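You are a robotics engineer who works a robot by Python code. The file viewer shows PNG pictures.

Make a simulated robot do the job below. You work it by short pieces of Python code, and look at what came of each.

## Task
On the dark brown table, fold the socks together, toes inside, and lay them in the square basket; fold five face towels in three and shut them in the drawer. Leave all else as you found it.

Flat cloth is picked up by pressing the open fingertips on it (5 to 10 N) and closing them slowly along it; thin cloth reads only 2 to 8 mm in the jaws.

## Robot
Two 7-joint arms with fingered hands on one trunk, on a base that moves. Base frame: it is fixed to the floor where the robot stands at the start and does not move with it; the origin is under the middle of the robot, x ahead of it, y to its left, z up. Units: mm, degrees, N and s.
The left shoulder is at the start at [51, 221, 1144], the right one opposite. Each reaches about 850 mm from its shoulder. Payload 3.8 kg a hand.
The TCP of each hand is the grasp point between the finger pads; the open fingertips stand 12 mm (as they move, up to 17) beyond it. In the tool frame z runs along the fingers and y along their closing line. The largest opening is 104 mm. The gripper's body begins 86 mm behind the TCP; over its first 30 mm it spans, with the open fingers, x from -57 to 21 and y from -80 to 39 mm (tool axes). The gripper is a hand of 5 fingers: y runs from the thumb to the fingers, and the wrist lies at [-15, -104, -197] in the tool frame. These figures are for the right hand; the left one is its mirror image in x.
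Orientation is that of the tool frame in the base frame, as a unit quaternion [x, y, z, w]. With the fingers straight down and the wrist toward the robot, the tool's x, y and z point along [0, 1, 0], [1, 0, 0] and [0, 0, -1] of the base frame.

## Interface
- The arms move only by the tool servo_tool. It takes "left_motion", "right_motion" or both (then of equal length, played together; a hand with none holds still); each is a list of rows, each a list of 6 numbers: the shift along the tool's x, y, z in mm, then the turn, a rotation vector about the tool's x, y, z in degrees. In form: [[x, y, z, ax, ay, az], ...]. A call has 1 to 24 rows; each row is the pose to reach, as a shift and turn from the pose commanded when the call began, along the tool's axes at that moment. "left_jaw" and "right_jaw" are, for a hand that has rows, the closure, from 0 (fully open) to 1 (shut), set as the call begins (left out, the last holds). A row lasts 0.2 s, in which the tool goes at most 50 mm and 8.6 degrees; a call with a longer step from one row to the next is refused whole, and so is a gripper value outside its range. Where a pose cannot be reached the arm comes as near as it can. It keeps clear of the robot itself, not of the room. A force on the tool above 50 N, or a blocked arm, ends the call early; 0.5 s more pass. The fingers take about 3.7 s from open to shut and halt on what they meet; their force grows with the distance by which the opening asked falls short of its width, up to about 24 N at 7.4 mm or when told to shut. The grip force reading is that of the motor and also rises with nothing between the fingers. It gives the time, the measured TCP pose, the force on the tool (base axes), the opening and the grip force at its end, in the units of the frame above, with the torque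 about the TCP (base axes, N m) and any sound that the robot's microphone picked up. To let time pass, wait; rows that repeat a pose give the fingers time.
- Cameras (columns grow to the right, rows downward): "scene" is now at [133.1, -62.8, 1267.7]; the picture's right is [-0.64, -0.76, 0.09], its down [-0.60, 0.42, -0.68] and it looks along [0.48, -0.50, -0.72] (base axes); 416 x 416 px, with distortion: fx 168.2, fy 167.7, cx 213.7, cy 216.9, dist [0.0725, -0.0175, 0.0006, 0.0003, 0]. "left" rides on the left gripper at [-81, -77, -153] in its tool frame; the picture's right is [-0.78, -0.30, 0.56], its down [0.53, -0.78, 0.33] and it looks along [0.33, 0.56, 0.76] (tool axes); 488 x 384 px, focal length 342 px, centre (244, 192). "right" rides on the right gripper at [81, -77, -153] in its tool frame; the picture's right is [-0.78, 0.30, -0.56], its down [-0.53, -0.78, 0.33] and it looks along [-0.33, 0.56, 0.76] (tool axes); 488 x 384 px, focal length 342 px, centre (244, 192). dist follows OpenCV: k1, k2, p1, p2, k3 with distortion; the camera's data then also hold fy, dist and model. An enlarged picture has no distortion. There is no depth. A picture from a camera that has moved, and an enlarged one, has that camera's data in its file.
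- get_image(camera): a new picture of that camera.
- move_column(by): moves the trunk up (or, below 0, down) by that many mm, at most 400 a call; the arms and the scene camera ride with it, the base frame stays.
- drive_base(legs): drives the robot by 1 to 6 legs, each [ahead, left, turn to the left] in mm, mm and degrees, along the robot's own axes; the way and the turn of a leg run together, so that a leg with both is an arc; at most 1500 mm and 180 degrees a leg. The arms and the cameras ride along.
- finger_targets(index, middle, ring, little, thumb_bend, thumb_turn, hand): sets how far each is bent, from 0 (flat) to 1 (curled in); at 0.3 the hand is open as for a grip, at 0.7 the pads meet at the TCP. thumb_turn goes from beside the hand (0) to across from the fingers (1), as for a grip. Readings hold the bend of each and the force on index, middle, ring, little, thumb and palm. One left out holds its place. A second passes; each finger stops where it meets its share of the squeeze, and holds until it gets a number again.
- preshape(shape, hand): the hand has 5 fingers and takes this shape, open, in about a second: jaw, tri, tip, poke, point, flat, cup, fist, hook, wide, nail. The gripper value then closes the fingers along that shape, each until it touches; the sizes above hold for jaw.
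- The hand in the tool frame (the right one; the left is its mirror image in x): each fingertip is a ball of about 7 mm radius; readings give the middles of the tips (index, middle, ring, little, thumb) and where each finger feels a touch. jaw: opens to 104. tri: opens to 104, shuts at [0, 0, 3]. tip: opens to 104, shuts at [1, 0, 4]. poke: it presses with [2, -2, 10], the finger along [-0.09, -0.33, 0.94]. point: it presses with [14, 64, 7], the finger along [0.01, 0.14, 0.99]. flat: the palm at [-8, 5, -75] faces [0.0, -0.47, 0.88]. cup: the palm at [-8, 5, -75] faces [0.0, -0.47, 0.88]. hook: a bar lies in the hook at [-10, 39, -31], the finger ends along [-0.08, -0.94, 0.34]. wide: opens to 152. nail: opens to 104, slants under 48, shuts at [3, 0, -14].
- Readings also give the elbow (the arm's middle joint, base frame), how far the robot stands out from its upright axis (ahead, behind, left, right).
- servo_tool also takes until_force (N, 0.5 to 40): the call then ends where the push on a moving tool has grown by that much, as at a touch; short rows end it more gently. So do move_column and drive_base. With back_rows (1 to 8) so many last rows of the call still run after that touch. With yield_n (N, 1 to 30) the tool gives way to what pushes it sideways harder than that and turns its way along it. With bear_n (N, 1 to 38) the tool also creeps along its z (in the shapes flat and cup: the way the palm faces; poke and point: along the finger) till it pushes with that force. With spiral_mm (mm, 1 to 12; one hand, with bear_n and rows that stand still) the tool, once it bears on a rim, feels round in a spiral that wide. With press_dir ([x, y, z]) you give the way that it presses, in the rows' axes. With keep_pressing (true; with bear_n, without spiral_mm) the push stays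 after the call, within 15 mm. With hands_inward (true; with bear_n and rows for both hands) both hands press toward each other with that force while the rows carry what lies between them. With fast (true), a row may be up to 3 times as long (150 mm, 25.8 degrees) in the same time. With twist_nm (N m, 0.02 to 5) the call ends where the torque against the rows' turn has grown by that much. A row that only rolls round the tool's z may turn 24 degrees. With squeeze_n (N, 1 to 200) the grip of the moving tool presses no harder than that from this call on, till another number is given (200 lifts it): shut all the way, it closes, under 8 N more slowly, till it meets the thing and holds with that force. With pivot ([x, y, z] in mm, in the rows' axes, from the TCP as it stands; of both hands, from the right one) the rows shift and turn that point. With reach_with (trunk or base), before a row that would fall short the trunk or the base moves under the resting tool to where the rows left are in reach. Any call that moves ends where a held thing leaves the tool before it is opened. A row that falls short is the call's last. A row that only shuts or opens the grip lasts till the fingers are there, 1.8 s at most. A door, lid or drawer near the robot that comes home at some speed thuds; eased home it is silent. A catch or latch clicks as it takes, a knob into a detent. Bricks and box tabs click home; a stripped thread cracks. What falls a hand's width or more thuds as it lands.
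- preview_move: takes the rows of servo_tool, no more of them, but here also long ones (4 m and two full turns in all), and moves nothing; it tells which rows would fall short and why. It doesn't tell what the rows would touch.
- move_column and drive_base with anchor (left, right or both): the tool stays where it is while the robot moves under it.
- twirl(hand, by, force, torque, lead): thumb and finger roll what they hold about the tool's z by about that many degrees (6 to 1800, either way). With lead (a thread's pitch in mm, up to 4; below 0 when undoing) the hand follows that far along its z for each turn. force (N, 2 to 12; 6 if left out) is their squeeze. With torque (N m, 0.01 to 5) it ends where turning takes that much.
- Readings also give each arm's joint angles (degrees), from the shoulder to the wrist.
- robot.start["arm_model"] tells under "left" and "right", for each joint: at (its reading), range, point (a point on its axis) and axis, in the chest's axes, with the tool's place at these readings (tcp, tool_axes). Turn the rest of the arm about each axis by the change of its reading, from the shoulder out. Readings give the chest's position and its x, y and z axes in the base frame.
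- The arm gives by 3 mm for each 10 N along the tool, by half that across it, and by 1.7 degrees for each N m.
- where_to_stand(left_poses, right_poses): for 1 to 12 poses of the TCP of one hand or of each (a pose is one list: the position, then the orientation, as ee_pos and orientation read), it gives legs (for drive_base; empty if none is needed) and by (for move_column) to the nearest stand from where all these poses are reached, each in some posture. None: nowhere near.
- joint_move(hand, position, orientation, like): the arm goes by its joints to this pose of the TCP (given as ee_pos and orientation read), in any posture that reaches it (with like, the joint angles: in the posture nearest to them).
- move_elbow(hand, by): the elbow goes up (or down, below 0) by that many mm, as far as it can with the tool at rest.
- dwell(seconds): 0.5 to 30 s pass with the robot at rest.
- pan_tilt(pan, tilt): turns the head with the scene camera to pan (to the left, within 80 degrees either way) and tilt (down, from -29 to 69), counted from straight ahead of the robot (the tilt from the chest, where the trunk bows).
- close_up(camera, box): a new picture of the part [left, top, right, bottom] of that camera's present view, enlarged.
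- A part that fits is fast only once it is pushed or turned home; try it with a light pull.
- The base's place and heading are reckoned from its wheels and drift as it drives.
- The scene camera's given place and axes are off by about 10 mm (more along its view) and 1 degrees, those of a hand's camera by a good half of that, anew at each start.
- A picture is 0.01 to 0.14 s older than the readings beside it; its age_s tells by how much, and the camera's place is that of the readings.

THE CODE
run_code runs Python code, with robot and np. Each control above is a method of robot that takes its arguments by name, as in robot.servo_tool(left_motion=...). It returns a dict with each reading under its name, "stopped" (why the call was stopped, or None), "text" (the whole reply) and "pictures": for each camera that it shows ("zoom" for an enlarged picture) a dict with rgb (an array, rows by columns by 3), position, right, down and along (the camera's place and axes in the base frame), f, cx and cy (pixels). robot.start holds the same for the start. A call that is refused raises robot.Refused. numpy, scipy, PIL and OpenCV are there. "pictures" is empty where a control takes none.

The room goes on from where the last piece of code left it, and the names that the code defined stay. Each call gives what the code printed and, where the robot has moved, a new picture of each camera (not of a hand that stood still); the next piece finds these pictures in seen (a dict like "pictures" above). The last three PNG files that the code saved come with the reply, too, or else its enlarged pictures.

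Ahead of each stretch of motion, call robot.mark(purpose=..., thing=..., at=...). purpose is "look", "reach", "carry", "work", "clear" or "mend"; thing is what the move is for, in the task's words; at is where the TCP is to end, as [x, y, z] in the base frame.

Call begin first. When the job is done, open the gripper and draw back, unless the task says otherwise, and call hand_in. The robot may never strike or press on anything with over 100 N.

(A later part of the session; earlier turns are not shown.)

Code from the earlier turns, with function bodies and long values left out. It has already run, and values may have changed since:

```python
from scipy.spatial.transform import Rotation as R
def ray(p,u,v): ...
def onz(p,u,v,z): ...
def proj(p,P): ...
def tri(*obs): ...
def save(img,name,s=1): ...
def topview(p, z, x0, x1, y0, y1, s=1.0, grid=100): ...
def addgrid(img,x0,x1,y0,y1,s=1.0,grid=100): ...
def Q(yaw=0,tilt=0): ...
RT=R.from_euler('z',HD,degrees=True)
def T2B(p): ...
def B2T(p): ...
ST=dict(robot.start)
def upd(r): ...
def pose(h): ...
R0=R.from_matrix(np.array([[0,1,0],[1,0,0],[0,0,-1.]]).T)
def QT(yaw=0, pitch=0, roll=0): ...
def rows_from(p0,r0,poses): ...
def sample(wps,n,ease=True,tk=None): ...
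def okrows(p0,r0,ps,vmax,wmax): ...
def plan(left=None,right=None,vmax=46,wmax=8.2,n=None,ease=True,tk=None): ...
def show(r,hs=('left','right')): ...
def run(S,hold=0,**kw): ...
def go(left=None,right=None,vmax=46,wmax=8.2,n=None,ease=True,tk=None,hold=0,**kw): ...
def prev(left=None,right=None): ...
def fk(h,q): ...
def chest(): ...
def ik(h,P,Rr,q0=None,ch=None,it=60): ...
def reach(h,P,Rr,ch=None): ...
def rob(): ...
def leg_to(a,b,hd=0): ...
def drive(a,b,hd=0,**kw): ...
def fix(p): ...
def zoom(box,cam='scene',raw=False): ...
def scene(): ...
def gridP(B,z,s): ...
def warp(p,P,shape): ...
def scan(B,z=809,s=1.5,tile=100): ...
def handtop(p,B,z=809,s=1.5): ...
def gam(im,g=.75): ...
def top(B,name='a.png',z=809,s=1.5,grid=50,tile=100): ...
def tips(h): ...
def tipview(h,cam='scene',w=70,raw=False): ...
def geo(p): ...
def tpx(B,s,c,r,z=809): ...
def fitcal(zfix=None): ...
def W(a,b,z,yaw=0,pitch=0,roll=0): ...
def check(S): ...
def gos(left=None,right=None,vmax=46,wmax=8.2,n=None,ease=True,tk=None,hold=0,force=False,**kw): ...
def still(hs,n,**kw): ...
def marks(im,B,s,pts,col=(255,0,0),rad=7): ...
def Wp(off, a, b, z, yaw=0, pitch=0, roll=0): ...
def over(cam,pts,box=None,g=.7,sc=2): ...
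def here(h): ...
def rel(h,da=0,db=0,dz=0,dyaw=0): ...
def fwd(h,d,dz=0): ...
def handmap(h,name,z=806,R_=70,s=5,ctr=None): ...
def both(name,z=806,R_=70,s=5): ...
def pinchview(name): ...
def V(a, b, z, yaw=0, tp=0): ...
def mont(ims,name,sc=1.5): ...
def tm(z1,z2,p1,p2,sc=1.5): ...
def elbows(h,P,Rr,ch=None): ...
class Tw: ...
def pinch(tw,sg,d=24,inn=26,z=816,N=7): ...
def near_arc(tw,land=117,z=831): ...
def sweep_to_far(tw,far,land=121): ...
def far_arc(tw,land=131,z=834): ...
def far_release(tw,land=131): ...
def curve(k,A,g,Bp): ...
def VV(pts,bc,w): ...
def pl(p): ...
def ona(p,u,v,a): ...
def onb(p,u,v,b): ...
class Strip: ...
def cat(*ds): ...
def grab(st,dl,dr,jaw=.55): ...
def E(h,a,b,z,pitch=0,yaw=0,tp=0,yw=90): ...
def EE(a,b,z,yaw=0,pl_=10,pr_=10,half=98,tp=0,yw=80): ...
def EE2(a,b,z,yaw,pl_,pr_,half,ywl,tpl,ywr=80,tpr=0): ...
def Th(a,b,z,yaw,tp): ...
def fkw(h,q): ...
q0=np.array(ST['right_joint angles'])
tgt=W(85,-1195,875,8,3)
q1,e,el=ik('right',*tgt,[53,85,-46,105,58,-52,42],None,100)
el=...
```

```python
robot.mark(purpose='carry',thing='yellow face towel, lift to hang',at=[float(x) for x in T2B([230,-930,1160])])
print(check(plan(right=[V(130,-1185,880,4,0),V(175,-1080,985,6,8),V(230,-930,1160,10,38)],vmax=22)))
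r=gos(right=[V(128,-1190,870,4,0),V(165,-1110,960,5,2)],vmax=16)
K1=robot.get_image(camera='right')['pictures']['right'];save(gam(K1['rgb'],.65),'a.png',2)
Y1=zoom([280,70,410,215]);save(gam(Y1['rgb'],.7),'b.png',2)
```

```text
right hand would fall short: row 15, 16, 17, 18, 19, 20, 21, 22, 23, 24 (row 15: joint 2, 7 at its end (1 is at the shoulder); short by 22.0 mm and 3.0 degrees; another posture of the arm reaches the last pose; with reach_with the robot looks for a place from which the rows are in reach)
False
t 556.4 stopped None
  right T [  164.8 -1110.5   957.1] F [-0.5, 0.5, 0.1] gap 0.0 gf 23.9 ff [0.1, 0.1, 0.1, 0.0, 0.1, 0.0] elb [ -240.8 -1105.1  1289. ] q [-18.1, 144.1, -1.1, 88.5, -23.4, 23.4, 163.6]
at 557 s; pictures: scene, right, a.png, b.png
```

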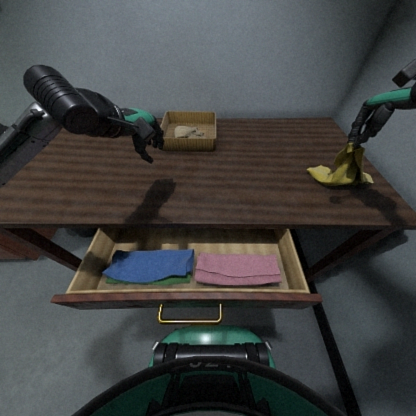

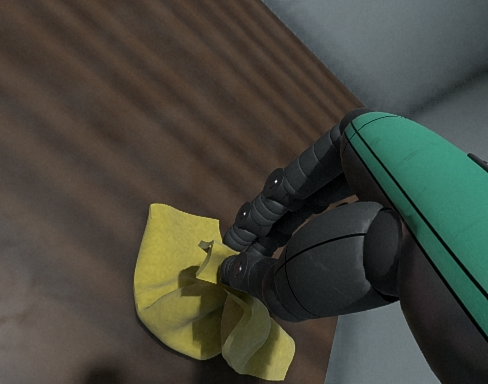

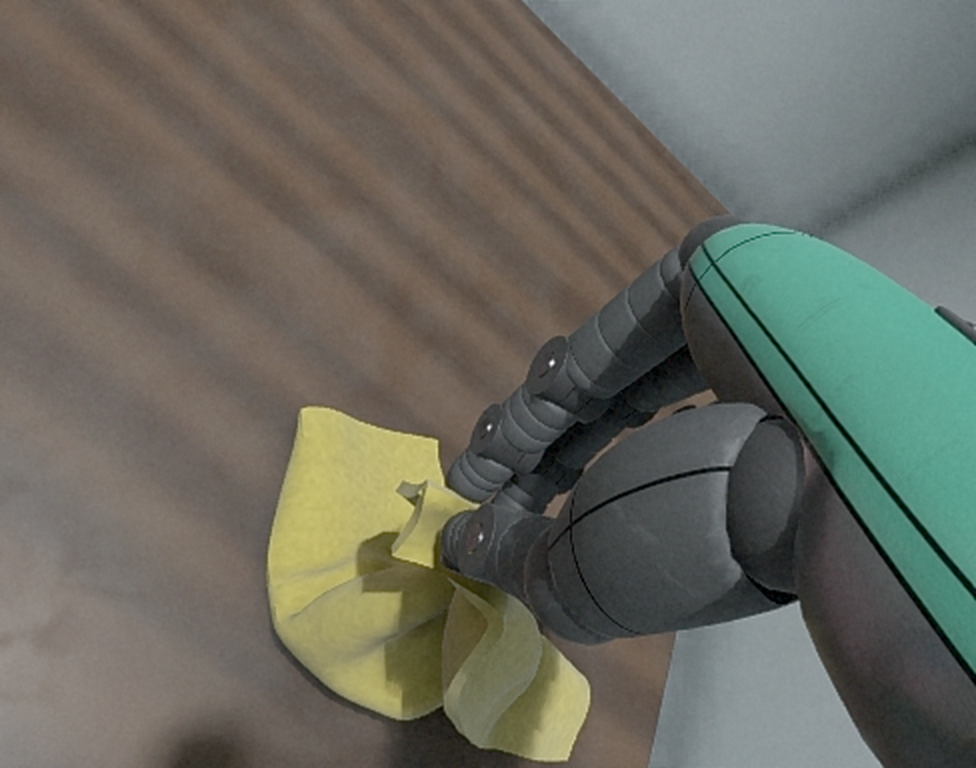

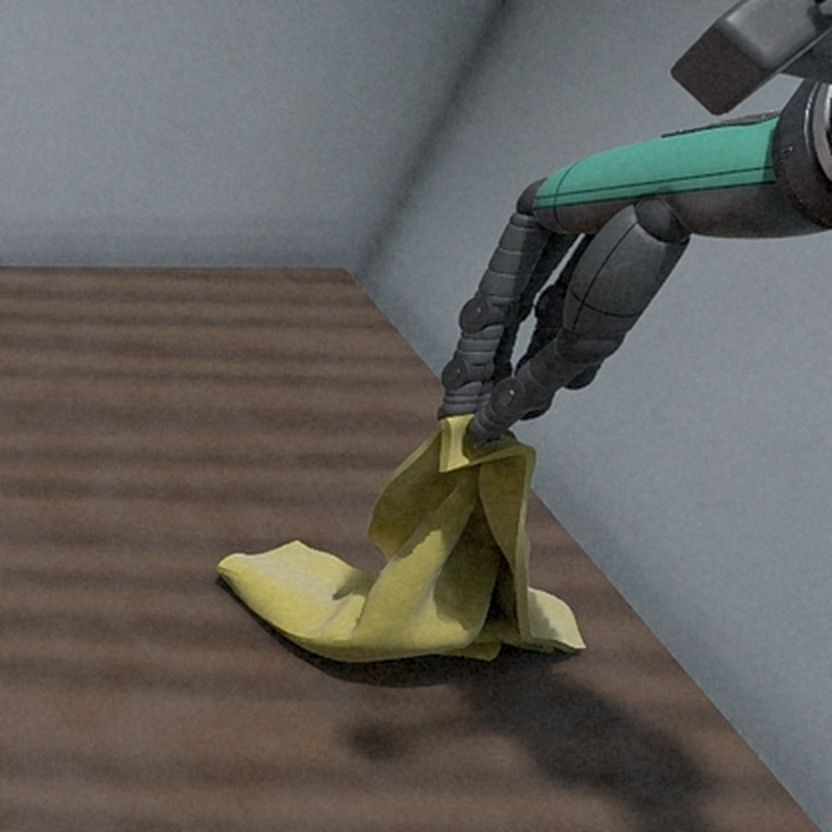

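```python
q0=np.array(ST['right_joint angles'])
tgt=V(250,-900,1125,10,35)
q1,e,el=ik('right',*tgt,[60,35,-40,105,20,-60,30],None,100);print(q1.round(),e,B2T(el))
for t in np.linspace(0,1,9):
    x,el,wr,Rx=fkw('right',q0+(q1-q0)*t);print(round(t,2),x.round(),el.round(),wr.round(),RT.inv().apply(Rx[:,2]).round(2))
```

```text
[ 77.  35. -34.  97.  32. -69.  23.] 0.010787237376666241 [ -145.6 -1088.   1018.7]
0.0 [  165. -1110.   957.] [ -241. -1105.  1290.] [   57. -1135.  1152.] [ 0.  0. -1.]
0.12 [  182. -1178.  1024.] [ -298. -1157.  1268.] [   12. -1203.  1168.] [ 0.4  0.  -0.9]
0.25 [  183. -1242.  1067.] [ -342. -1196.  1223.] [  -23. -1244.  1155.] [ 0.6 -0.  -0.8]
0.38 [  180. -1288.  1078.] [ -361. -1219.  1161.] [  -36. -1257.  1127.] [ 0.8 -0.1 -0.7]
0.5 [  189. -1297.  1064.] [ -353. -1225.  1097.] [  -24. -1239.  1101.] [ 0.8 -0.2 -0.6]
0.62 [  215. -1259.  1044.] [ -319. -1214.  1042.] [    6. -1193.  1092.] [ 0.7 -0.2 -0.7]
0.75 [  248. -1171.  1042.] [ -265. -1186.  1007.] [   41. -1122.  1111.] [ 0.7 -0.1 -0.7]
0.88 [  267. -1044.  1070.] [ -203. -1143.   999.] [   62. -1033.  1160.] [ 0.6 -0.  -0.8]
1.0 [ 250. -900. 1125.] [ -146. -1088.  1019.] [  55. -933. 1229.] [ 0.6 -0.  -0.8]
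at 557 s; pictures: none, as the robot has not moved
```

```python
for d6 in(23,0,-20):
    q=q0.copy();q[5]=d6;x,el,wr,Rx=fkw('right',q)
    Q=RT.inv()*R.from_matrix(Rx)*R0.inv();print(d6,x.round(),RT.inv().apply(Rx[:,2]).round(2),Q.as_euler('ZYX',degrees=True).round())
# emulate least-change IK along candidate paths
def emu(h,S):
    q=np.array(ST[h+'_joint angles'],float)
    for i,(p,rr) in enumerate(S):
        q,e,el=ik(h,p,rr,q,None,30)
        if i%3==0 or i==len(S)-1: print(i,round(e),B2T(p).round(),B2T(el).round(),q.round())
```

```text
23 [  166. -1111.   958.] [ 0.  0. -1.] [ 5. -2. -0.]
0 [  233. -1130.  1014.] [ 0.4 -0.1 -0.9] [  2. -24.  -5.]
-20 [  269. -1147.  1081.] [ 0.7 -0.1 -0.7] [  0. -43.  -8.]
at 557 s; pictures: none, as the robot has not moved
```

```python
ps=[]
for d6 in(10,-5,-20):
    q=q0.copy();q[5]=d6;x,el,wr,Rx=fkw('right',q);ps.append((T2B(x),R.from_matrix(Rx)))
r=gos(right=ps,vmax=18,wmax=4.5)
if ST['right_joint angles'][5]<-8:
    r=upd(robot.move_elbow(hand='right',by=-260));show(r,['right'])
Y1=zoom([270,30,416,215]);save(gam(Y1['rgb'],.7),'b.png',2)
```

```text
t 559.6 stopped None
  right T [  268.5 -1147.4  1080.8] F [0.1, 0.8, -0.3] gap 0.0 gf 24.1 ff [0.1, 0.0, 0.1, 0.0, 0.0, 0.0] elb [ -253.9 -1141.3  1260.9] q [-19.1, 133.7, 8.9, 88.4, -9.8, -17.4, 138.1]
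t 562.1 stopped None
  right T [  268.6 -1148.4  1080.4] F [0.0, 0.4, 0.0] gap 0.0 gf 24.3 ff [0.1, 0.1, 0.0, 0.0, 0.0, 0.0] elb [ -265.1 -1200.9  1121.9] q [-66.2, 108.6, 82.6, 88.4, 34.4, -26.5, 54.4]
at 563 s; pictures: scene, right, b.png
```

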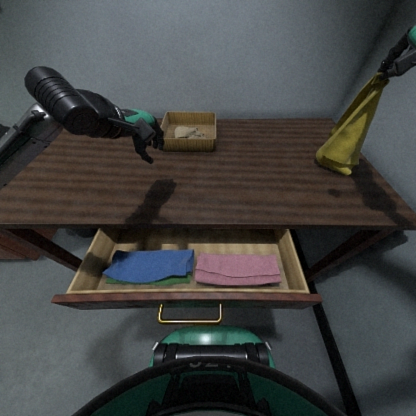

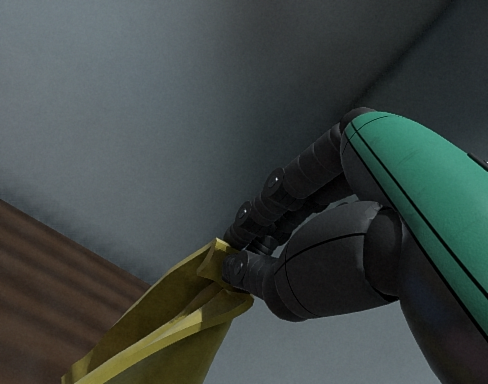

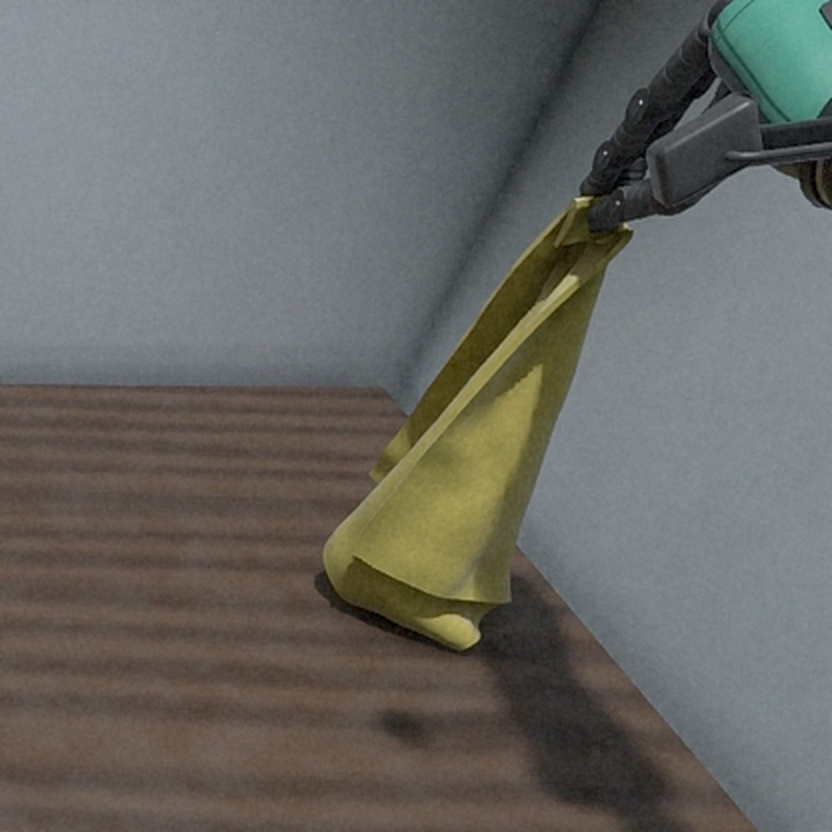

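```python
q0=np.array(ST['right_joint angles'])
for tgt in(V(255,-960,1135,5,42),V(260,-1050,1120,3,42)):
  for seed in([80,40,-50,105,30,-50,30],[100,65,-85,100,34,-35,50]):
    q1,e,el=ik('right',*tgt,seed,None,100);print(q1.round(),round(e,1),B2T(el))
    for t in np.linspace(0,1,7)[1:]:
        x,el,wr,Rx=fkw('right',q0+(q1-q0)*t);print('  ',round(t,2),x.round(),el.round(),wr.round(),RT.inv().apply(Rx[:,2]).round(2))
```

```text
[ 80.  50. -43.  99.  34. -56.  35.] 0.0 [ -186.6 -1144.6  1044.8]
   0.17 [  210. -1267.  1115.] [ -319. -1218.  1131.] [    6. -1203.  1180.] [ 0.6 -0.3 -0.7]
   0.33 [  155. -1340.  1098.] [ -358. -1225.  1101.] [  -36. -1249.  1170.] [ 0.6 -0.4 -0.7]
   0.5 [  144. -1340.  1051.] [ -360. -1222.  1053.] [  -43. -1252.  1137.] [ 0.6 -0.3 -0.8]
   0.67 [  184. -1261.  1026.] [ -322. -1207.  1013.] [  -11. -1203.  1121.] [ 0.6 -0.2 -0.8]
   0.83 [  237. -1122.  1057.] [ -255. -1180.  1006.] [   33. -1108.  1148.] [ 0.6 -0.  -0.8]
   1.0 [ 255. -960. 1135.] [ -187. -1145.  1045.] [  47. -984. 1213.] [ 0.7 -0.  -0.7]
[108.  59. -80. 100.  39. -46.  53.] 0.3 [ -210.9 -1169.7  1124.9]
   0.17 [  217. -1253.  1112.] [ -316. -1216.  1138.] [   10. -1197.  1178.] [ 0.7 -0.3 -0.7]
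   0.33 [  171. -1314.  1094.] [ -351. -1224.  1114.] [  -27. -1238.  1166.] [ 0.6 -0.3 -0.7]
   0.5 [  170. -1299.  1053.] [ -350. -1223.  1074.] [  -27. -1233.  1136.] [ 0.6 -0.2 -0.8]
   0.67 [  211. -1207.  1040.] [ -310. -1213.  1050.] [    7. -1176.  1127.] [ 0.6 -0.1 -0.8]
   0.83 [  249. -1075.  1075.] [ -253. -1194.  1065.] [   42. -1082.  1159.] [ 0.6  0.1 -0.8]
   1.0 [ 255. -960. 1135.] [ -211. -1170.  1125.] [  46. -984. 1213.] [ 0.7 -0.  -0.7]
[ 76.  59. -41.  94.  43. -46.  29.] 0.0 [ -224.  -1174.8  1049.5]
   0.17 [  219. -1254.  1118.] [ -313. -1216.  1135.] [   12. -1198.  1183.] [ 0.7 -0.3 -0.7]
   0.33 [  169. -1326.  1114.] [ -350. -1224.  1115.] [  -28. -1245.  1181.] [ 0.6 -0.4 -0.7]
   0.5 [  152. -1341.  1079.] [ -359. -1224.  1076.] [  -42. -1260.  1157.] [ 0.6 -0.3 -0.7]
   0.67 [  178. -1291.  1051.] [ -334. -1216.  1040.] [  -20. -1234.  1137.] [ 0.6 -0.2 -0.8]
   0.83 [  227. -1185.  1064.] [ -283. -1199.  1026.] [   21. -1167.  1149.] [ 0.6 -0.1 -0.8]
   1.0 [  260. -1050.  1120.] [ -224. -1175.  1049.] [   51. -1070.  1197.] [ 0.7 -0.  -0.7]
[108.  67. -82.  95.  46. -35.  45.] 0.3 [ -245.1 -1191.5  1118.9]
   0.17 [  224. -1244.  1115.] [ -311. -1214.  1142.] [   16. -1194.  1180.] [ 0.7 -0.3 -0.7]
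   0.33 [  180. -1308.  1106.] [ -347. -1223.  1127.] [  -22. -1239.  1175.] [ 0.6 -0.3 -0.7]
   0.5 [  171. -1311.  1071.] [ -353. -1225.  1094.] [  -29. -1248.  1148.] [ 0.6 -0.2 -0.8]
   0.67 [  201. -1248.  1051.] [ -327. -1219.  1070.] [   -4. -1213.  1133.] [ 0.6 -0.1 -0.8]
   0.83 [  241. -1146.  1071.] [ -282. -1208.  1075.] [   32. -1145.  1151.] [ 0.7  0.  -0.8]
   1.0 [  260. -1050.  1120.] [ -245. -1192.  1119.] [   51. -1070.  1197.] [ 0.7 -0.  -0.7]
at 563 s; pictures: none, as the robot has not moved
```

```python
from scipy.optimize import least_squares
def solve_fix(tgt,fix_,seed):
    c,A=chest();p=A.T@(tgt[0]-c);Rt=A.T@tgt[1].as_matrix();idx=[i for i in range(7) if i not in fix_]
    def mk(x):
        q=np.array(seed,float);q[idx]=x
        for i,v in fix_.items(): q[i]=v
        return q
    def f(x):
        q=mk(x);X,Rx,_,_=fk('right',q);d=RT.inv().apply(A@(X-p));return np.r_[d*[.1,1,1],200*R.from_matrix(Rt@Rx.T).as_rotvec()]
    return mk(least_squares(f,np.array(seed,float)[idx]).x)
qa=solve_fix(V(150,-1030,1110,5,42),{0:-58,1:90},q0);print(qa.round(1),fkw('right',qa)[:3])
qb=qa.copy();qb[0]+=125;qb[2]-=125;print(qb.round(1),fkw('right',qb)[:3])
for A_,B_ in((q0,qa),(qa,qb)):
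    for t in np.linspace(0,1,5)[1:]:
        x,el,wr,Rx=fkw('right',A_+(B_-A_)*t);print('  ',round(t,2),x.round(),el.round(),wr.round(),RT.inv().apply(Rx[:,2]).round(2))
qc,e,el=ik('right',*V(190,-990,1125,5,42),qb,None,100);print(qc.round())
for t in np.linspace(0,1,7)[1:]:
    x,el,wr,Rx=fkw('right',qa+(qc-qa)*t);print('  ',round(t,2),x.round(),el.round(),wr.round(),RT.inv().apply(Rx[:,2]).round(2))
```

```text
[-58.   90.   85.8 126.7  43.8 -41.8  52.2] (array([  122.7, -1030.2,  1110. ]), array([ -355.9, -1225. ,  1107.9]), array([  -85.8, -1054.4,  1187.6]))
[ 67.   90.  -39.2 126.7  43.8 -41.8  52.2] (array([  122.6, -1030.2,  1110. ]), array([ -356., -1225.,  1108.]), array([  -85.9, -1054.4,  1187.6]))
   0.25 [  238. -1120.  1092.] [ -288. -1210.  1121.] [   26. -1117.  1163.] [ 0.7 -0.1 -0.7]
   0.5 [  203. -1090.  1101.] [ -310. -1217.  1118.] [   -9. -1097.  1174.] [ 0.7 -0.1 -0.7]
   0.75 [  164. -1060.  1107.] [ -333. -1222.  1114.] [  -46. -1076.  1183.] [ 0.7 -0.  -0.7]
   1.0 [  123. -1030.  1110.] [ -356. -1225.  1108.] [  -86. -1054.  1188.] [ 0.7  0.  -0.7]
   0.25 [  123. -1030.  1110.] [ -356. -1225.  1108.] [  -86. -1054.  1188.] [ 0.7  0.  -0.7]
   0.5 [  123. -1030.  1110.] [ -356. -1225.  1108.] [  -86. -1054.  1188.] [ 0.7  0.  -0.7]
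   0.75 [  123. -1030.  1110.] [ -356. -1225.  1108.] [  -86. -1054.  1188.] [ 0.7  0.  -0.7]
   1.0 [  123. -1030.  1110.] [ -356. -1225.  1108.] [  -86. -1054.  1188.] [ 0.7  0.  -0.7]
[ 73.  66. -39. 114.  38. -54.  41.]
   0.17 [  121. -1084.  1111.] [ -371. -1226.  1094.] [  -89. -1085.  1188.] [ 0.7 -0.1 -0.7]
   0.33 [  122. -1116.  1105.] [ -374. -1225.  1072.] [  -88. -1105.  1182.] [ 0.7 -0.1 -0.7]
   0.5 [  132. -1120.  1096.] [ -361. -1221.  1048.] [  -78. -1110.  1174.] [ 0.7 -0.1 -0.8]
   0.67 [  151. -1094.  1093.] [ -331. -1214.  1032.] [  -58. -1094.  1172.] [ 0.7 -0.  -0.8]
   0.83 [  173. -1046.  1103.] [ -292. -1204.  1033.] [  -36. -1060.  1182.] [ 0.7  0.  -0.8]
   1.0 [ 190. -990. 1125.] [ -252. -1192.  1054.] [  -18. -1014.  1203.] [ 0.7 -0.  -0.7]
at 563 s; pictures: none, as the robot has not moved
```

```python
def jm(h,tgt,like):
    r=upd(robot.joint_move(hand=h,position=[float(x) for x in tgt[0]],orientation=[float(x) for x in tgt[1].as_quat()],like=[float(x) for x in like]));show(r,[h]);return r
x,el,wr,Rx=fkw('right',qa)
r=jm('right',(T2B(x),R.from_matrix(Rx)),qa)
q0=np.array(ST['right_joint angles'])
sw_=[fkw('right',q0+(qc-q0)*t)[0].round() for t in np.linspace(0,1,7)];print(sw_)
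if not r['stopped'] and min(p[1] for p in sw_)>-1200:
    r=jm('right',V(190,-990,1125,5,42),qc)
Y1=zoom([230,0,416,230]);save(gam(Y1['rgb'],.7),'b.png',2)
```

```text
t 565.0 stopped None
  right T [  123.2 -1030.1  1109.9] F [-0.1, 0.6, -0.1] gap 0.0 gf 23.7 ff [0.0, 0.0, 0.0, 0.1, 0.0, 0.0] elb [ -355.2 -1225.4  1107.9] q [-54.4, 90.1, 82.4, 126.7, 44.1, -41.9, 51.9]
[array([  123., -1029.,  1110.]), array([  122., -1082.,  1111.]), array([  123., -1113.,  1105.]), array([  133., -1116.,  1096.]), array([  152., -1091.,  1093.]), array([  174., -1045.,  1103.]), array([ 191., -990., 1124.])]
t 569.6 stopped None
  right T [ 190.  -990.2 1125.3] F [-0.7, 0.6, -0.3] gap 0.0 gf 24.1 ff [0.0, 0.0, 0.0, 0.0, 0.0, 0.1] elb [ -252.5 -1193.2  1057.1] q [74.5, 66.1, -40.5, 114.3, 39.1, -54.3, 41.6]
at 570 s; pictures: scene, right, b.png
```

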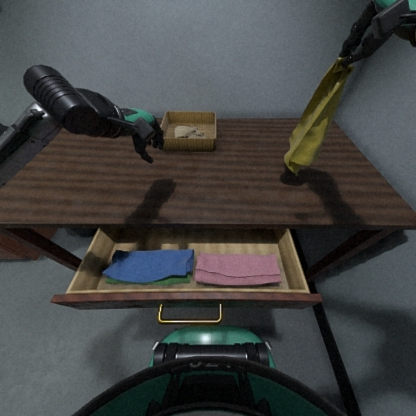

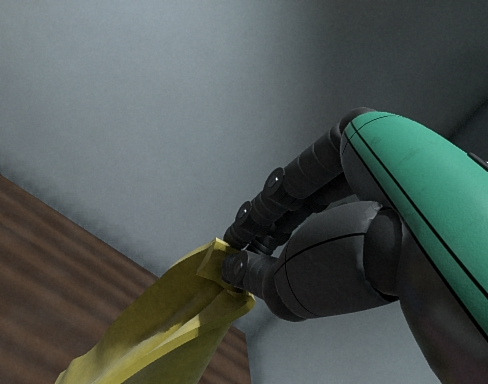

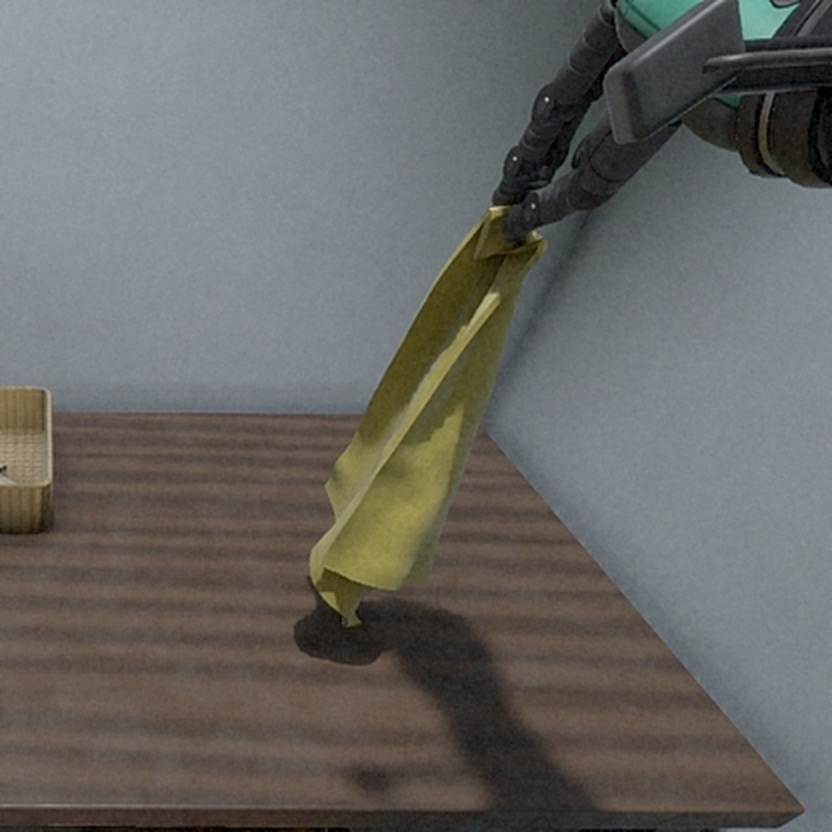

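```python
r=gos(right=[V(205,-900,1130,5,42),V(215,-830,1124,5,42)],left=[W(170,-620,955,-10,8,-30),W(195,-665,945,0,0,-62)],vmax=14)
K1=robot.get_image(camera='left')['pictures']['left'];save(gam(K1['rgb'],.6),'a.png',2)
G1=zoom([170,30,330,200]);save(gam(G1['rgb'],.6),'b.png',2)
```

```text
t 575.6 stopped None
  left T [ 194.8 -664.5  944.7] F [0.0, 0.6, -0.1] gap 35.1 gf 0.1 ff [0.0, 0.1, 0.0, 0.0, 0.0, 0.1] elb [-194.4 -370.2  904. ] q [49.0, 27.1, -24.3, 91.8, 68.5, -53.0, 44.4]
  right T [ 215.1 -829.4 1124.7] F [0.1, 0.4, -0.3] gap 0.0 gf 23.9 ff [0.1, 0.1, 0.0, 0.0, 0.0, 0.0] elb [ -144.6 -1095.8  1038.1] q [82.8, 37.9, -50.6, 109.0, 19.0, -71.5, 49.0]
at 577 s; pictures: scene, right, left, a.png, b.png
```

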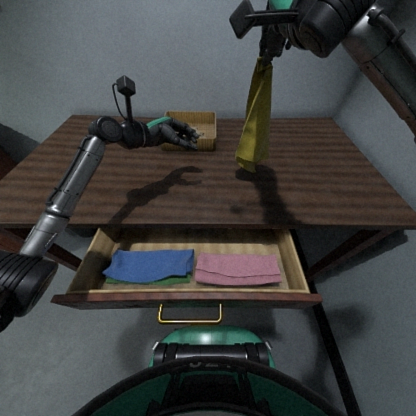

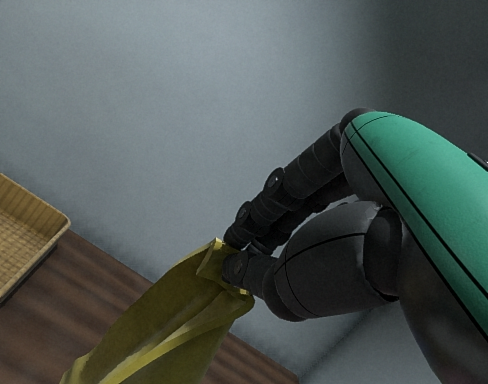

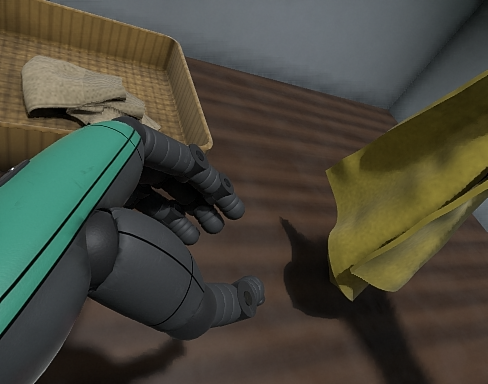

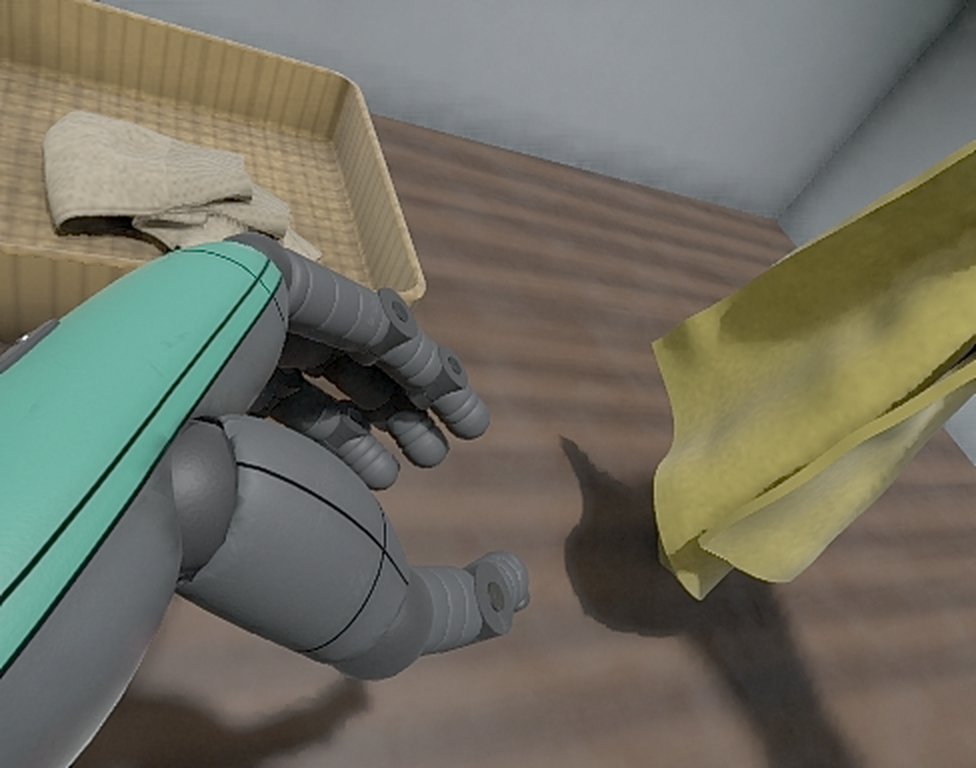

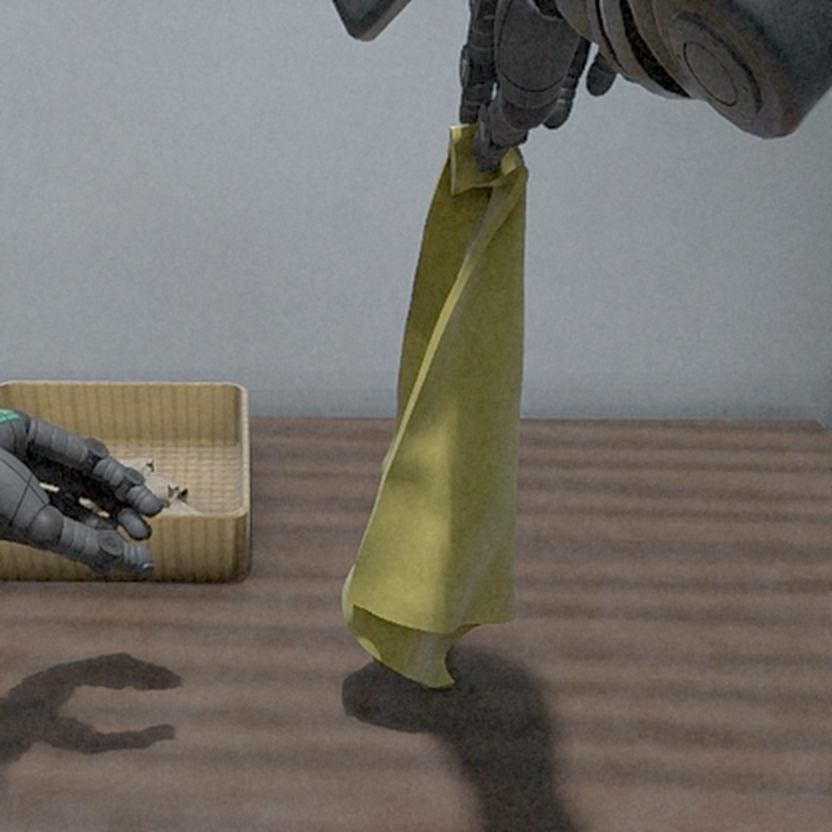

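```python
K1=robot.get_image(camera='left')['pictures']['left']
G1=zoom([215,110,295,190]);save(gam(G1['rgb'],.6),'b.png',2)
K1z=zoom([300,140,488,320],'left');save(gam(K1z['rgb'],.6),'a.png',2)
```

```text
at 577 s; pictures: b.png, a.png
```

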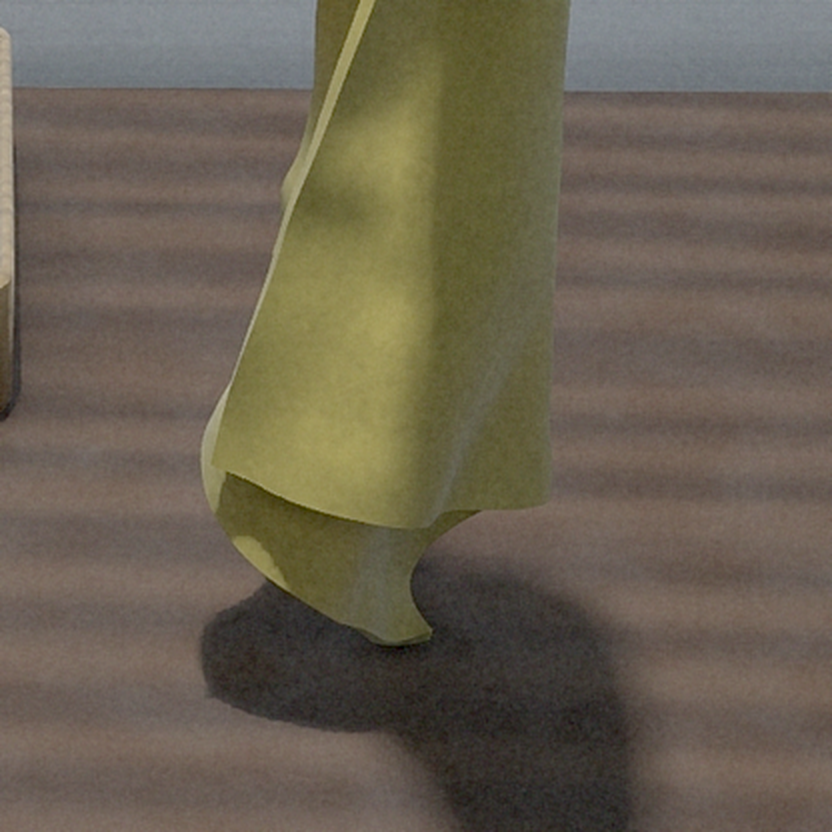

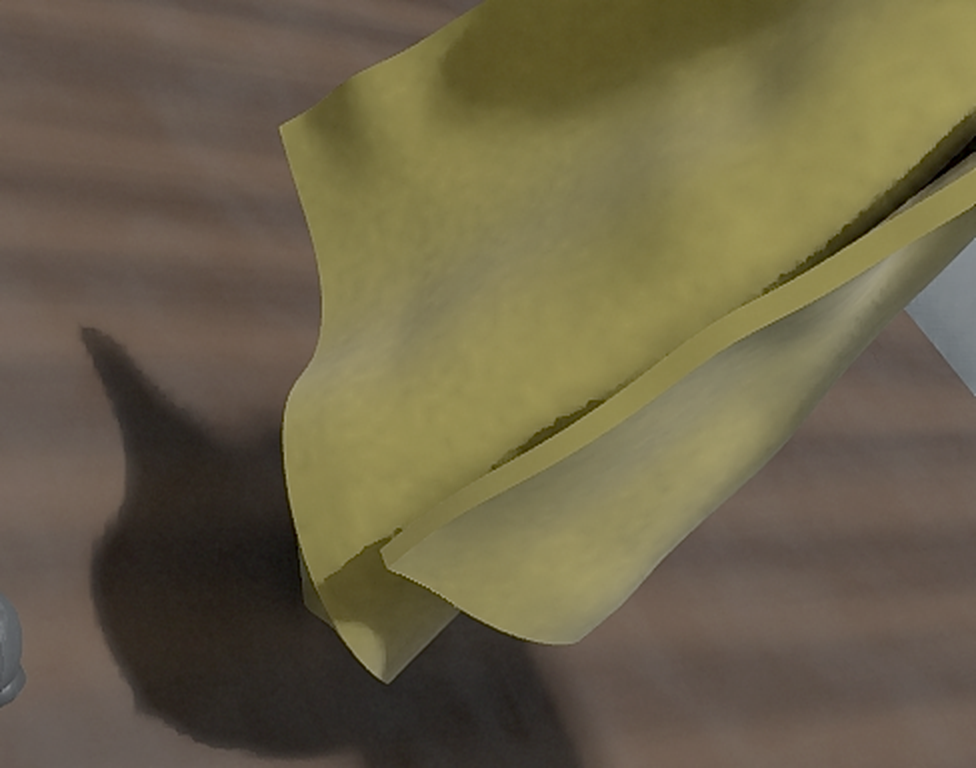

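```python
for nm,a,b in[('B',(385,562),(214,464)),('D',(281,128),(282,195)),('nearlow',(572,643),(425,527)),('lobe',(387,683),(370,632)),('lobeL',(285,430),(203,450))]:
    X,e=tri((K1z,a[0]/2,a[1]/2),(G1,b[0]/2,b[1]/2));print(nm,B2T(X),np.round(e,1),round(np.linalg.norm(X-pose('right')[0])))
curve(K1z,[(450,510),(550,455),(700,350),(850,255)],G1,[(214,464),(240,360),(280,245),(320,130),(368,0)])
curve(K1z,[(430,592),(480,622),(530,640)],G1,[(214,464),(280,498),(350,520),(425,527)])
curve(K1z,[(350,78),(440,28)],G1,[(282,195),(305,140),(315,80),(318,0)])
curve(K1z,[(290,490),(320,590),(350,648)],G1,[(203,450),(215,515),(270,580),(330,618),(370,632)])
```

```text
B [ 198.4 -791.8  897.6] [0.5 0.5] 231
D [ 305.9 -818.3  918. ] [8.2 8.2] 226
nearlow [ 183.4 -855.9  882.6] [2.2 2.2] 246
lobe [ 196.1 -849.7  833.7] [1.4 1.4] 292
lobeL [ 234.  -794.7  883.2] [4. 4.] 245
(450, 510) [ 199.7 -794.1  916. ] 0.0
(550, 455) [ 197.7 -796.9  938.8] 0.1
(700, 350) [ 198.9 -803.6  969.2] 0.1
(850, 255) [ 198.7 -809.   995.6] 0.1
(430, 592) [ 195.9 -813.6  886.6] 0.0
(480, 622) [ 186.8 -818.2  890.6] 0.0
(530, 640) [ 182.3 -832.5  888.4] 0.0
(350, 78) [ 301.  -820.2  930.6] 0.0
(440, 28) [ 294.2 -823.6  953.7] 0.0
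(290, 490) [ 222.6 -792.   884. ] 0.0
(320, 590) [ 203.  -794.2  877.3] 0.0
(350, 648) [ 193.8 -806.1  866.7] 0.0
at 577 s; pictures: none, as the robot has not moved
```

```python
robot.mark(purpose='work',thing='yellow face towel, turn the free corner to the left hand',at=[float(x) for x in T2B([215,-829,1124])])
r=gos(right=[rel('right',0,0,10,25),rel('right',0,0,8,50),rel('right',0,0,-4,68)],vmax=14,wmax=4,hold=4)
K1=robot.get_image(camera='left')['pictures']['left'];save(gam(K1['rgb'],.6),'a.png',2)
G1=zoom([195,95,295,195]);save(gam(G1['rgb'],.6),'b.png',2)
```

```text
t 582.8 stopped None
  right T [ 215.2 -829.6 1120. ] F [-1.0, 0.9, -0.4] gap 0.0 gf 24.3 ff [0.0, 0.1, 0.0, 0.1, 0.0, 0.0] elb [ -131.3 -1076.6  1048. ] q [84.5, 32.5, -36.1, 63.5, 115.8, -68.9, -55.0]
at 584 s; pictures: scene, right, a.png, b.png
```

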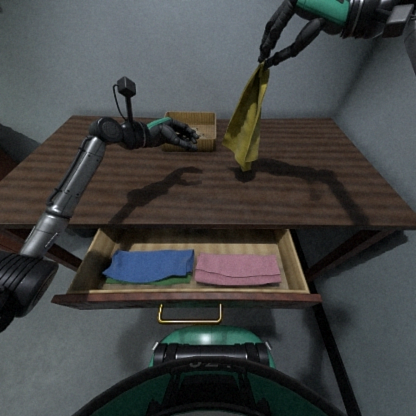

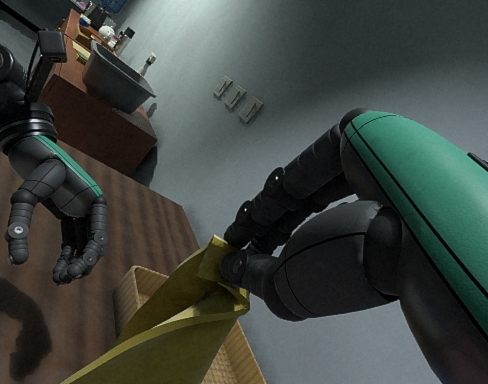

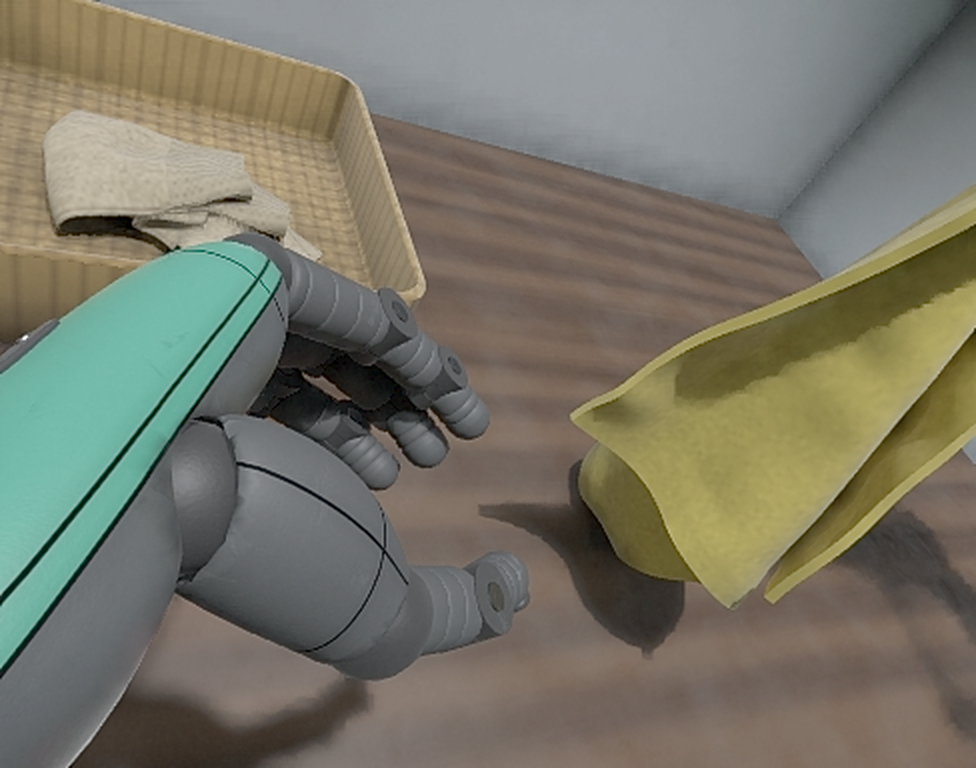

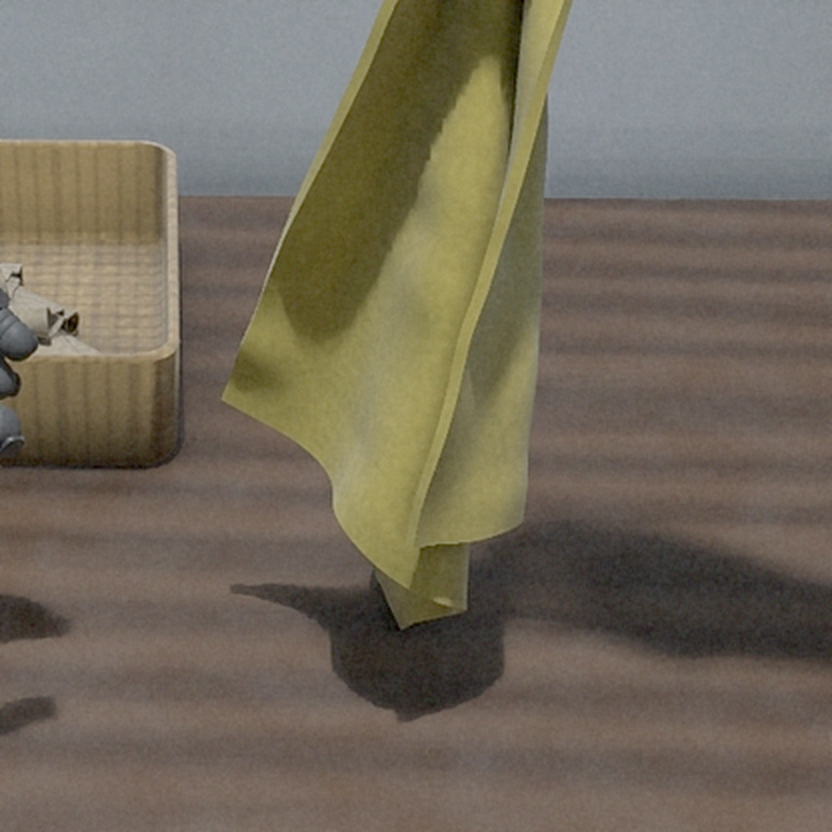

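```python
X,e=tri((K1,571/2,415/2),(G1,222/2,400/2));D=B2T(X);print(D,e,np.linalg.norm(X-pose('right')[0]))
curve(K1,[(610,395),(650,365),(700,337)],G1,[(222,400),(245,335),(275,255),(320,150),(390,0)])
curve(K1,[(600,440),(635,470),(660,512)],G1,[(222,400),(270,428),(325,465),(335,510),(360,550)])
for nm,a,b in[('thumb',(515,585),(8,440)),('index',(466,415),(14,340))]:
    X,e=tri((K1,a[0]/2,a[1]/2),(G1,b[0]/2,b[1]/2));print(nm,B2T(X),np.round(e,1))
print([B2T(t) for t in tips('left')])
```

```text
[ 259.5 -749.5  902.7] [1.0841004470335265, 1.0841004470335027] 235.8003128340693
(610, 395) [ 254.7 -754.6  924.1] 0.1
(650, 365) [ 254.2 -760.6  944.3] 0.0
(700, 337) [ 249.9 -766.4  965.9] 0.0
(600, 440) [ 239.2 -748.   913.9] 0.6
(635, 470) [ 229.  -766.2  907.7] 0.1
(660, 512) [ 219.7 -791.3  887.2] 0.1
thumb [ 175.3 -669.7  936.9] [1.8 1.8]
index [ 227.3 -669.   944.5] [0.5 0.5]
[array([ 220.4, -671. ,  948.1]), array([ 220.4, -663.3,  932.8]), array([ 220.4, -652.7,  919.6]), array([ 222.3, -634. ,  912.2]), array([ 169.9, -667.5,  943.3])]
at 584 s; pictures: none, as the robot has not moved
```

```python
robot.mark(purpose='reach',thing='yellow face towel, second corner',at=[float(x) for x in T2B([237,-768,922])])
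r=gos(left=[W(238,-703,934,-10,0,-66),W(257,-738,926,-18,0,-70),W(238,-768,922,-22,0,-70)],vmax=16)
k=robot.get_image(camera='left')['pictures']['left'];save(gam(k['rgb'],.6),'a.png',2)
G1=zoom([185,95,285,195]);save(gam(G1['rgb'],.6),'b.png',2)
```

```text
t 586.1 stopped None
  left T [ 237.6 -768.8  922.2] F [0.2, 0.5, -0.2] gap 35.1 gf 0.1 ff [0.1, 0.1, 0.0, 0.0, 0.1, 0.1] elb [-112.2 -493.1  976.9] q [71.4, 2.1, -22.9, 36.9, 90.9, -63.6, 1.1]
at 586 s; pictures: scene, left, a.png, b.png
```

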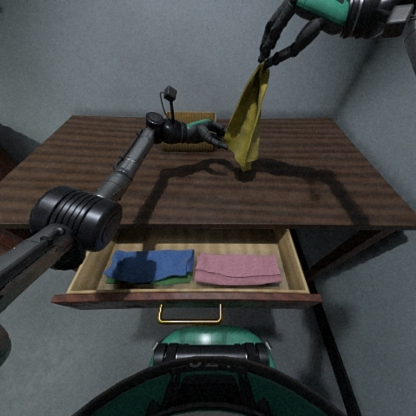

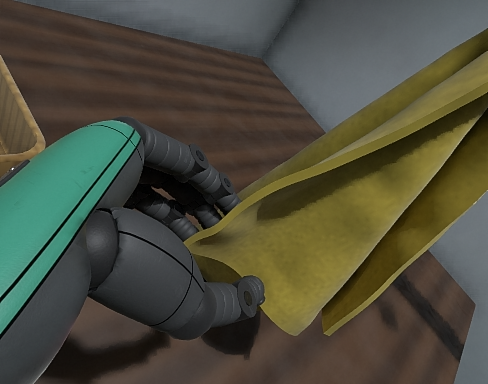

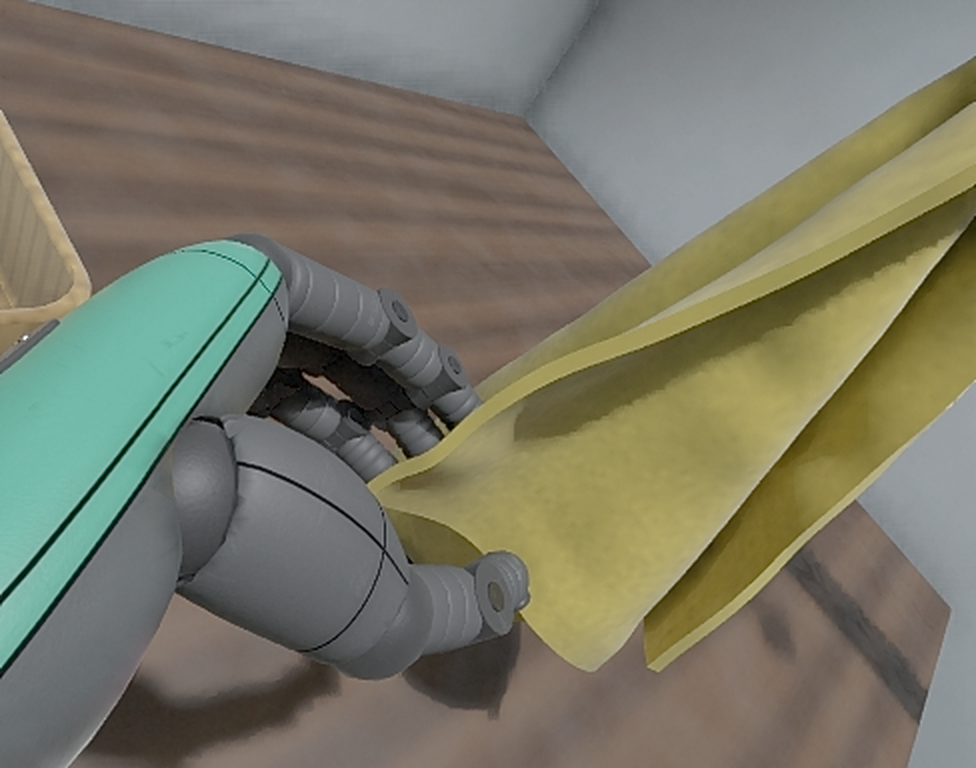

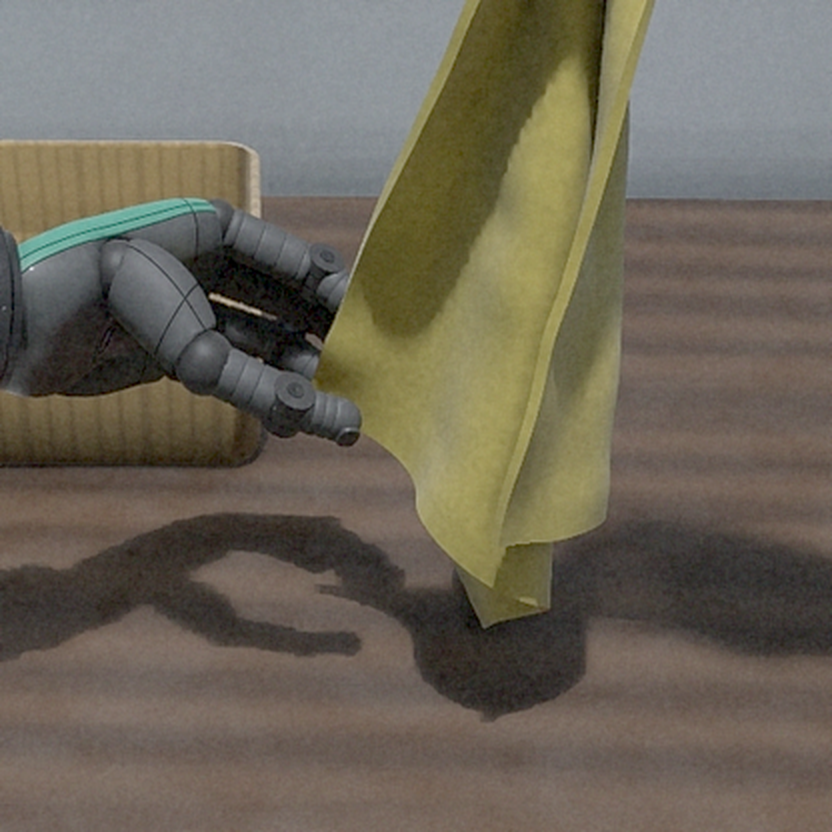

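```python
r=still(['left'],6,left_jaw=1.0)
robot.mark(purpose='work',thing='yellow face towel, spread out',at=[float(x) for x in T2B([305,-630,1085])])
pr,qr=pose('right')
r=gos(left=[W(255,-712,975,-20,10,-45),W(280,-655,1040,-17,24,-20),V(305,-631,1085,-15,38)],
      right=[rel('right',25,0,-5,-20),rel('right',58,2,-20,-42),V(305,-823,1085,15,38)],vmax=18,wmax=5)
G1=zoom([140,30,300,190]);save(gam(G1['rgb'],.6),'b.png',2)
```

```text
t 589.1 stopped None
  left T [ 237.8 -768.5  922.4] F [0.3, 0.5, 0.0] gap 0.0 gf 23.2 ff [0.1, 0.1, 0.0, 0.0, 0.0, 0.1] elb [-112.2 -493.1  976.9] q [71.5, 2.1, -22.9, 36.9, 90.9, -63.6, 1.0]
t 594.8 stopped None
  left T [ 304.4 -631.  1086.5] F [-0.3, -0.7, -0.2] gap 0.0 gf 24.3 ff [0.1, 0.0, 0.0, 0.0, 0.1, 0.1] elb [-110.6 -396.  1026.1] q [81.9, 23.4, -47.0, 83.7, 21.8, -58.5, 28.1]
  right T [ 304.5 -822.5 1085.9] F [-0.1, 1.9, -0.1] gap 0.0 gf 24.8 ff [0.0, 0.0, 0.1, 0.0, 0.0, 0.0] elb [ -123.6 -1065.   1056.9] q [88.8, 31.3, -58.1, 84.4, 29.0, -53.5, 34.3]
at 595 s; pictures: scene, right, left, b.png
```

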